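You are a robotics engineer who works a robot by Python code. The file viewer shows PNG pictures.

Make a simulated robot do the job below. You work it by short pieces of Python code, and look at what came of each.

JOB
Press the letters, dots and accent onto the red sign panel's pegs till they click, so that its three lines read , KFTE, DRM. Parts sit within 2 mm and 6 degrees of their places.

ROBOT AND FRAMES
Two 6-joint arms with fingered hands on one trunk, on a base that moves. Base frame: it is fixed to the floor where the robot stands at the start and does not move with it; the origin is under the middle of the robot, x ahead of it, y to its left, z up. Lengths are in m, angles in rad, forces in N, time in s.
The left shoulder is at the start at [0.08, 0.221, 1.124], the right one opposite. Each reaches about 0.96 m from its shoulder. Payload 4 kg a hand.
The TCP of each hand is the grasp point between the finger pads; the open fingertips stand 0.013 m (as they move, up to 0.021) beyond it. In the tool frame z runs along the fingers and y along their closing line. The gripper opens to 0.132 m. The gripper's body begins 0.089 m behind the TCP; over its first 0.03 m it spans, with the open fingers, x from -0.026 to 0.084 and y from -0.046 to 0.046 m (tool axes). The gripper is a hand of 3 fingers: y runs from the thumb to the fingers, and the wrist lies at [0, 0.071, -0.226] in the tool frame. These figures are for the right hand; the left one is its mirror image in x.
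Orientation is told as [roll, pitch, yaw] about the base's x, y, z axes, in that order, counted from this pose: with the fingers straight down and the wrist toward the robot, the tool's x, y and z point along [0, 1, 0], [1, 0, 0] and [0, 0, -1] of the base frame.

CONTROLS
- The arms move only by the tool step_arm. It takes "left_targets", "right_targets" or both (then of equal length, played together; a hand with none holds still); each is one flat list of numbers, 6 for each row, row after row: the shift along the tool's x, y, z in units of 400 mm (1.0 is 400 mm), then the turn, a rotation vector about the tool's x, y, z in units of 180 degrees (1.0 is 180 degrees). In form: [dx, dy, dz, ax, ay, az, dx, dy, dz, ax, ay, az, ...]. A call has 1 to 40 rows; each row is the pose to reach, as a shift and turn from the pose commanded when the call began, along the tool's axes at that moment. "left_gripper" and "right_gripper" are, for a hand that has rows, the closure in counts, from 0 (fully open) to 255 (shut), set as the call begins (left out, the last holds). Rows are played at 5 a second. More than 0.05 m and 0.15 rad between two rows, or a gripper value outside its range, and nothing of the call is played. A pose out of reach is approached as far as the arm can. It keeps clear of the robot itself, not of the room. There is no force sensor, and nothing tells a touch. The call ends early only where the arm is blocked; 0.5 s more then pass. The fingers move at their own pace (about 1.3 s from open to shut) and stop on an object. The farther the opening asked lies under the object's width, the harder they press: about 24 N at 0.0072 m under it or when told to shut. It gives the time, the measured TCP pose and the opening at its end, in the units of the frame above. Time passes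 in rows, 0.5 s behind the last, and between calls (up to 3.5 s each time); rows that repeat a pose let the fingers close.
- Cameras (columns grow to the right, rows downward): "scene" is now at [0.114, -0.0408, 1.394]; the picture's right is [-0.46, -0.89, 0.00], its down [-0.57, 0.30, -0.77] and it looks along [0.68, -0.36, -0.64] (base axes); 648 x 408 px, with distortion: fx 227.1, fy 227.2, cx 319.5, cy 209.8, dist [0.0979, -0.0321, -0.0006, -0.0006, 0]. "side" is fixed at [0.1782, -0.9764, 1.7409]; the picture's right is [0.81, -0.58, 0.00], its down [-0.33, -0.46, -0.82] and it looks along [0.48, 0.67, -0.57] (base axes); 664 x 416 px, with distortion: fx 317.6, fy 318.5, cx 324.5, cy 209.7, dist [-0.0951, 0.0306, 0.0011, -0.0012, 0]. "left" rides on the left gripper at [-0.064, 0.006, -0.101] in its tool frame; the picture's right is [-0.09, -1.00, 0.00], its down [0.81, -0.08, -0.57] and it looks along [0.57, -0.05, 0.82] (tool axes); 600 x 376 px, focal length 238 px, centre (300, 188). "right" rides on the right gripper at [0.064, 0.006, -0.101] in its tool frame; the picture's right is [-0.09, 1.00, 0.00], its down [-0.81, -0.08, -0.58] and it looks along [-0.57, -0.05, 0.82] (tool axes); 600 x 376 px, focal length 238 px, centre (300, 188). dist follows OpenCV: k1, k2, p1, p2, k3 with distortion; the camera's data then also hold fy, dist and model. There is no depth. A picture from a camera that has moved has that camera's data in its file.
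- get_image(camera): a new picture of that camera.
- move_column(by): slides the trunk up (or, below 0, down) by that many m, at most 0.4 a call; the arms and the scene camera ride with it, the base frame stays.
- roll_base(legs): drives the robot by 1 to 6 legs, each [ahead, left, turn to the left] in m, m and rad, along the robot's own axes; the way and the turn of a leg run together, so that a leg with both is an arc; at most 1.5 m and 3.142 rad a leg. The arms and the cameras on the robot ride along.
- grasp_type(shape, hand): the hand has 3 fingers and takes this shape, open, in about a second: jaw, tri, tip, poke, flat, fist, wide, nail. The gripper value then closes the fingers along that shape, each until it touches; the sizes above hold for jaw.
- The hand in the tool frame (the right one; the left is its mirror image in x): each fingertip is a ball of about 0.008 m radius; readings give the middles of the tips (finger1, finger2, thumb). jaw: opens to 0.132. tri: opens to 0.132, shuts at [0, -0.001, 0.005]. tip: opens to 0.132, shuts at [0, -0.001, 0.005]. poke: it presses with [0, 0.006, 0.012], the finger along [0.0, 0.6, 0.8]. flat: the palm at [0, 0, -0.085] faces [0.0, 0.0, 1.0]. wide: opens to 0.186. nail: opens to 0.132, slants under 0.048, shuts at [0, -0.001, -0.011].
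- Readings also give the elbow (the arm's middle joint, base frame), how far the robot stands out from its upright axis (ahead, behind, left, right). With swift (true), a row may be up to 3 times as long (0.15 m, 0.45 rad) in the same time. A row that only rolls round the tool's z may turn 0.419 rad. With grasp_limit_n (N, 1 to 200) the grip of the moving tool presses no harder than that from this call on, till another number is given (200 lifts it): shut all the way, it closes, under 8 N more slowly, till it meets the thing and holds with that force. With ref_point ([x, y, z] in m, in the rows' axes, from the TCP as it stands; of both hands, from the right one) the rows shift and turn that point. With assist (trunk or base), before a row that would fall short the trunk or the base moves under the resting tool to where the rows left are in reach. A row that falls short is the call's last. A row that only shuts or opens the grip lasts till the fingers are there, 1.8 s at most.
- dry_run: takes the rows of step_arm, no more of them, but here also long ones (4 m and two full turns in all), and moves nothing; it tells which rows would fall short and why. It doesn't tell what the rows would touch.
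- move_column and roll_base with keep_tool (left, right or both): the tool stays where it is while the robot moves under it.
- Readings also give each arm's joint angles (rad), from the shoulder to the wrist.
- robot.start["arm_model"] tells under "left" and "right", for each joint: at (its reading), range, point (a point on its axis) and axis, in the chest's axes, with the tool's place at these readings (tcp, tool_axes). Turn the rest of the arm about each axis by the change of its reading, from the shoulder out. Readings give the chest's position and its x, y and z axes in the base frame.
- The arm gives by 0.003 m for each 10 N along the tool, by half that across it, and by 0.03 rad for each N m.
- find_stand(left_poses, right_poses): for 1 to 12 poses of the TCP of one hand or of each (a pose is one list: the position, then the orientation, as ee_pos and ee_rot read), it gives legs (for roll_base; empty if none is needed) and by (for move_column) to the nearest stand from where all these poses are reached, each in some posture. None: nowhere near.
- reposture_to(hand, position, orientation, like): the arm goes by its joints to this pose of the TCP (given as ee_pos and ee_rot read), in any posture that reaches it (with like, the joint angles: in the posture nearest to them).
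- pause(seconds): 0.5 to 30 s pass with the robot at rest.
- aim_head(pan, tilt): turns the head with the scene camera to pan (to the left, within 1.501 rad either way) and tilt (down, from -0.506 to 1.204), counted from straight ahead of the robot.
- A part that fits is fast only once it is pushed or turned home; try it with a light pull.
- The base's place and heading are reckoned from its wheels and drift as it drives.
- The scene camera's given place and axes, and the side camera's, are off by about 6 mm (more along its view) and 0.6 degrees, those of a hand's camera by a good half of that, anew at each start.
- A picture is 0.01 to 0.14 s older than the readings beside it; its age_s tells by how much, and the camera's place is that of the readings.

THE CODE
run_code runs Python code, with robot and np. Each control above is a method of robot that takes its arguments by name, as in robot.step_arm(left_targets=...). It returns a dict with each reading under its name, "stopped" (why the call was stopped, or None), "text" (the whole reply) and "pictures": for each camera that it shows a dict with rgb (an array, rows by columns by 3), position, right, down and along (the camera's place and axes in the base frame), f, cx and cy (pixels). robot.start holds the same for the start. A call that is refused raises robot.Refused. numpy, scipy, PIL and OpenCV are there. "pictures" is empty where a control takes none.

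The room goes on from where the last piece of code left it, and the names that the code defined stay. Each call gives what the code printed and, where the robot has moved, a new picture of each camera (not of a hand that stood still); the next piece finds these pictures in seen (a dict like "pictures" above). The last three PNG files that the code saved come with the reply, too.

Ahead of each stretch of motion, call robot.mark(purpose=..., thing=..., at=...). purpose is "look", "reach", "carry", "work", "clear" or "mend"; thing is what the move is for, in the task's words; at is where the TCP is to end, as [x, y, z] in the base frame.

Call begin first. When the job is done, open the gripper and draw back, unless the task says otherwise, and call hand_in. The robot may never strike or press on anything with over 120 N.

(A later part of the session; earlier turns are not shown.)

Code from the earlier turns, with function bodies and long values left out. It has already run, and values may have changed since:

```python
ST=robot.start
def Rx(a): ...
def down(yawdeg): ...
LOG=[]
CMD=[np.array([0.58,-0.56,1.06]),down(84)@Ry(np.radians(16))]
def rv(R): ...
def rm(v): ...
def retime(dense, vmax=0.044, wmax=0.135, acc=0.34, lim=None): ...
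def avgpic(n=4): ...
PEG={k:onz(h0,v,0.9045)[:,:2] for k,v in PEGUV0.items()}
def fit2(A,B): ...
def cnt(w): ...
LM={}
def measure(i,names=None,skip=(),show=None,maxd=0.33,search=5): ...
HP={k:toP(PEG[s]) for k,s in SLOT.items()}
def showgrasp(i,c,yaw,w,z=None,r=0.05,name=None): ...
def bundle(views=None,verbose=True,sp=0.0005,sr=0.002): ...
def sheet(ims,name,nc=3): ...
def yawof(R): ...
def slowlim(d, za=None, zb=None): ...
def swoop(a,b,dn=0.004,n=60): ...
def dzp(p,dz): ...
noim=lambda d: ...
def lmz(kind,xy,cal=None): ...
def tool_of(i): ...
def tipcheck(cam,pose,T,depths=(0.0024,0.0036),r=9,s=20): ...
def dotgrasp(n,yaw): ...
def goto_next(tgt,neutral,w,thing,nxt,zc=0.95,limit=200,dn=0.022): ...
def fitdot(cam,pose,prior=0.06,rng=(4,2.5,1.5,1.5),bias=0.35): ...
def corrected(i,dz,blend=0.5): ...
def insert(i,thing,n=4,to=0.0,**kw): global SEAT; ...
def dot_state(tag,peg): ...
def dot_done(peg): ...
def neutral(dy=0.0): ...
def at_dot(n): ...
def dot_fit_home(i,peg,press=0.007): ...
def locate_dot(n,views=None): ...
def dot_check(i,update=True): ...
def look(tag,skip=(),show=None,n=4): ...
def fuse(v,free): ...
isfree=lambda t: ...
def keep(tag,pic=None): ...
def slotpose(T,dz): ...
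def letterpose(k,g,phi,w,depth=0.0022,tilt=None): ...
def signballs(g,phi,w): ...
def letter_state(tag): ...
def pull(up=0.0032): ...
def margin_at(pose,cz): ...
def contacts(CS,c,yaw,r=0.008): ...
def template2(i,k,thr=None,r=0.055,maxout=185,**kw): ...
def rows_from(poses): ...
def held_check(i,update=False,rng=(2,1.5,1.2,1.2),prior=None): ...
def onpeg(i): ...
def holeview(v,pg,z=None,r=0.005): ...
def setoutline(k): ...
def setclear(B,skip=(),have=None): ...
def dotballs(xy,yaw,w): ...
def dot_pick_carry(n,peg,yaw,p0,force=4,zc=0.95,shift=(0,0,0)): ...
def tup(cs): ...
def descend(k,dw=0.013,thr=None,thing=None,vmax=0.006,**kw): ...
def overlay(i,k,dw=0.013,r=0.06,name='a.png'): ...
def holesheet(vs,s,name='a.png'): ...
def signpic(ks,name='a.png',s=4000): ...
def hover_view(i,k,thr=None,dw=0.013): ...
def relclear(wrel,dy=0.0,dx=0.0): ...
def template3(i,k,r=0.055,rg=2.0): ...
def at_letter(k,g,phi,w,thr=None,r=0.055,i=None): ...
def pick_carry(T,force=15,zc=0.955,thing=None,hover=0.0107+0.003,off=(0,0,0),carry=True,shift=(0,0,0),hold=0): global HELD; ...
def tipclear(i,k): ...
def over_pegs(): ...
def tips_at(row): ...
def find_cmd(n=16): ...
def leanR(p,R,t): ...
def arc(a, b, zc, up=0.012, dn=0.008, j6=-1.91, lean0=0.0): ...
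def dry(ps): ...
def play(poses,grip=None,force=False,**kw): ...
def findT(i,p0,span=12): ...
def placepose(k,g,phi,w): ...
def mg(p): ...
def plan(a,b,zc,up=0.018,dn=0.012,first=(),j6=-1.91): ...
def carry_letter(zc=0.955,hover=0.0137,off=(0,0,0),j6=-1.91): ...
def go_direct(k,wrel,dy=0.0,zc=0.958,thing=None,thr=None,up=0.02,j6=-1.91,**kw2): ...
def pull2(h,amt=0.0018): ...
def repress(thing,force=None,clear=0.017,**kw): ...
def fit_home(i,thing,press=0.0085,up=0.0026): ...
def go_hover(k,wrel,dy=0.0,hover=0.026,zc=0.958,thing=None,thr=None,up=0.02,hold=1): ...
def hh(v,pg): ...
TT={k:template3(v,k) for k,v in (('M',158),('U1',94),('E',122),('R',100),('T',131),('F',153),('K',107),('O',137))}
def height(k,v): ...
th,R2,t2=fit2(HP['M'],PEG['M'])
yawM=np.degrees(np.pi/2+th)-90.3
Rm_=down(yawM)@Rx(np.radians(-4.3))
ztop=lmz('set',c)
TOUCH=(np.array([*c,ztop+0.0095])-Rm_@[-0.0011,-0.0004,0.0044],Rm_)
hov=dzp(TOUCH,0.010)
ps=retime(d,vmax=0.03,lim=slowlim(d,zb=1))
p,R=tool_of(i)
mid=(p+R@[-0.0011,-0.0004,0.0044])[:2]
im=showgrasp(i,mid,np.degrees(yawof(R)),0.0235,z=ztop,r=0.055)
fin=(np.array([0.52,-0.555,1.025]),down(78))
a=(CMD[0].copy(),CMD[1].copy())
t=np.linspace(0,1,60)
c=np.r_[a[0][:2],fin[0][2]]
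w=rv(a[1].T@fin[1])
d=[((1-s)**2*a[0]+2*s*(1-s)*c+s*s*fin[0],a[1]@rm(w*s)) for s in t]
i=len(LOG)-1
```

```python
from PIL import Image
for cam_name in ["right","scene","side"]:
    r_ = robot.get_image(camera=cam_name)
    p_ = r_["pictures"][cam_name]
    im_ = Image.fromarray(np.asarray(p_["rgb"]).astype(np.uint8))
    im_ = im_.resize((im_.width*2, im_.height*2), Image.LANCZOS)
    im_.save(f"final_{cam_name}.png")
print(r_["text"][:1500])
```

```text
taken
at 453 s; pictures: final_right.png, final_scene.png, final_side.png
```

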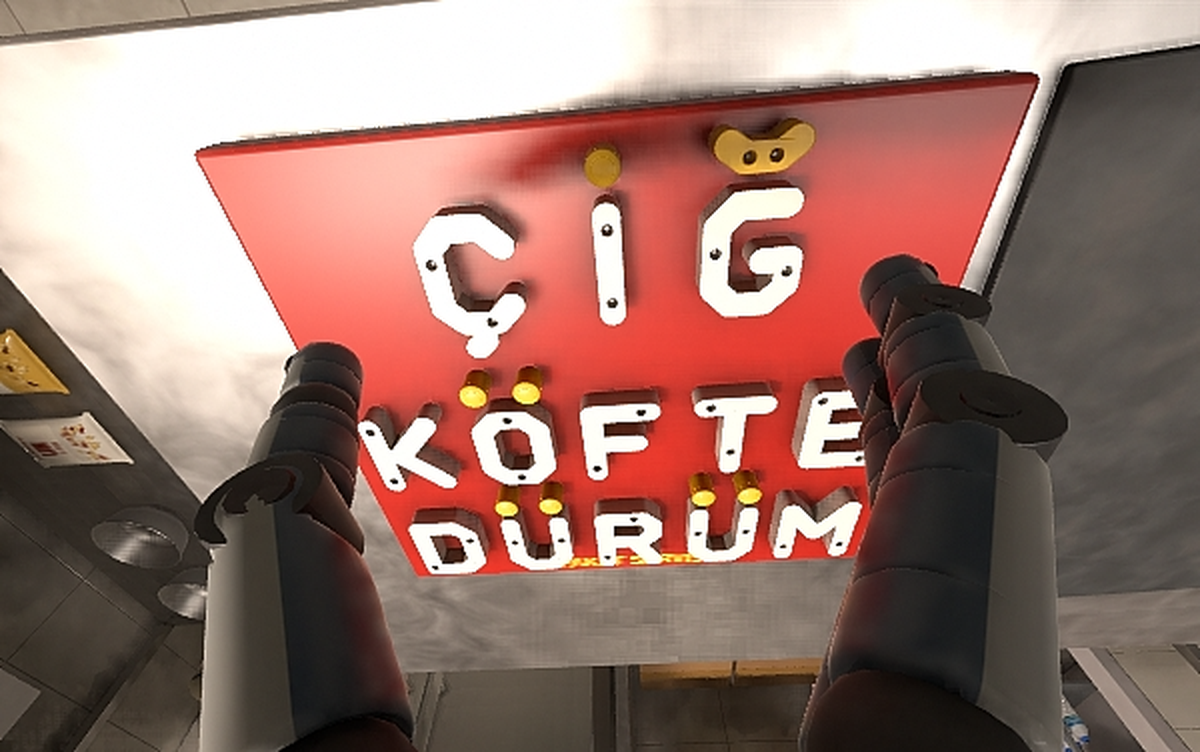

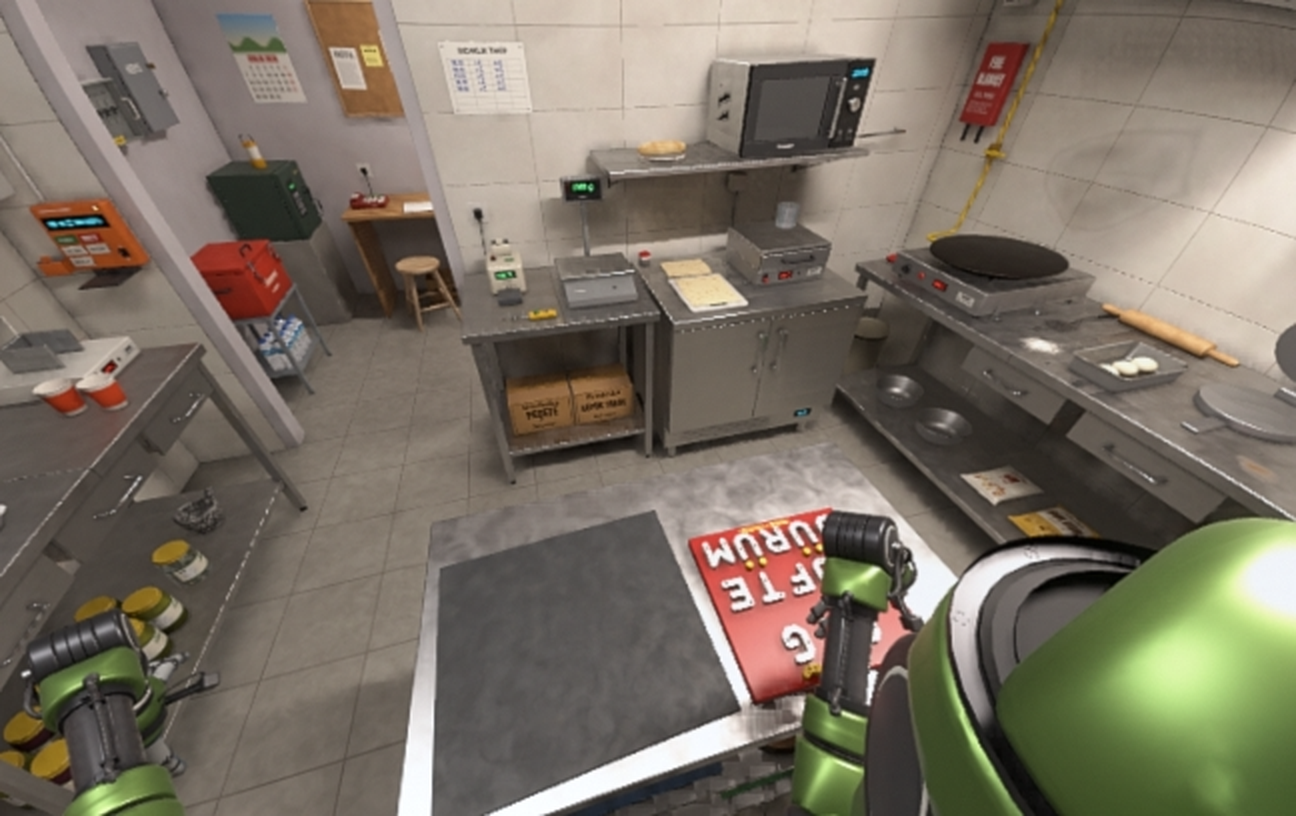

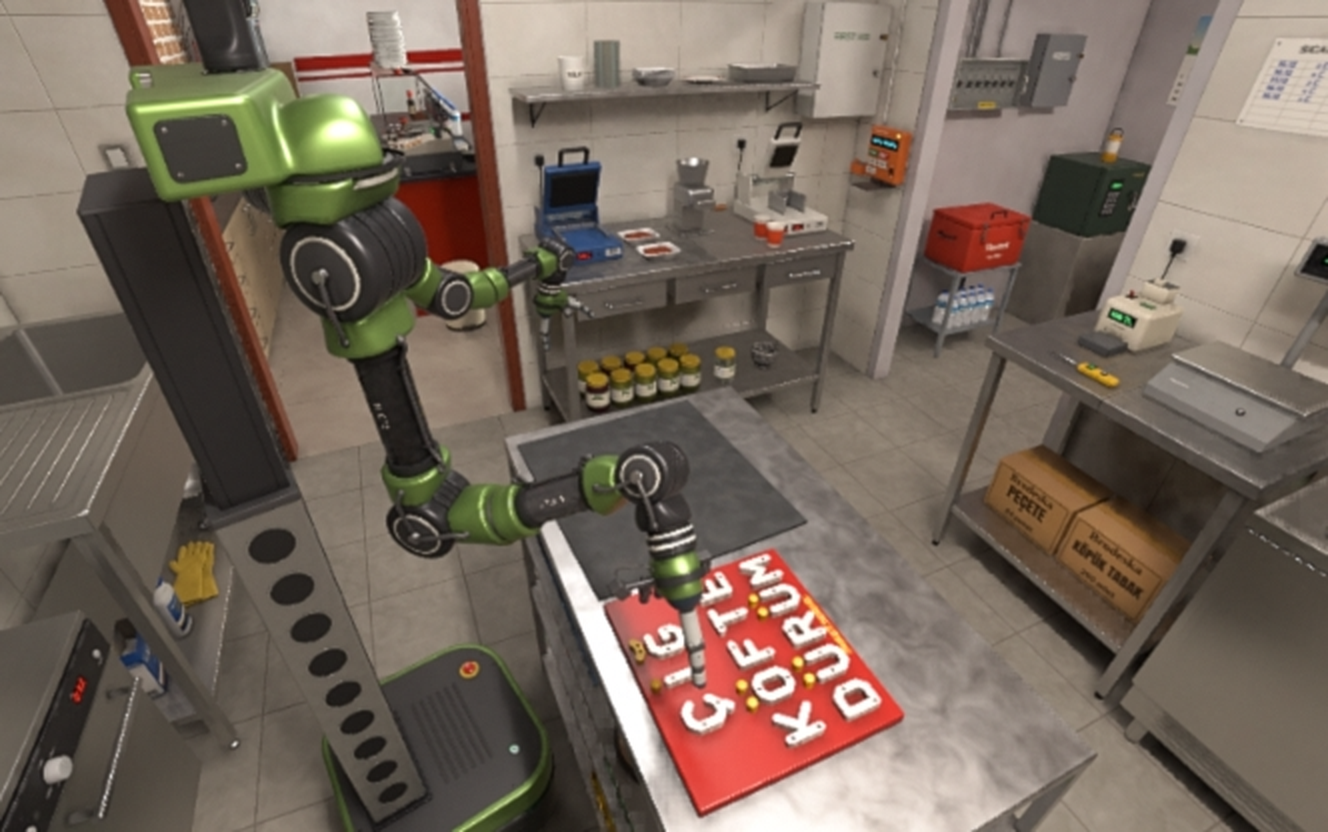

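Request:
hand_in()

```text
Handed in.
```

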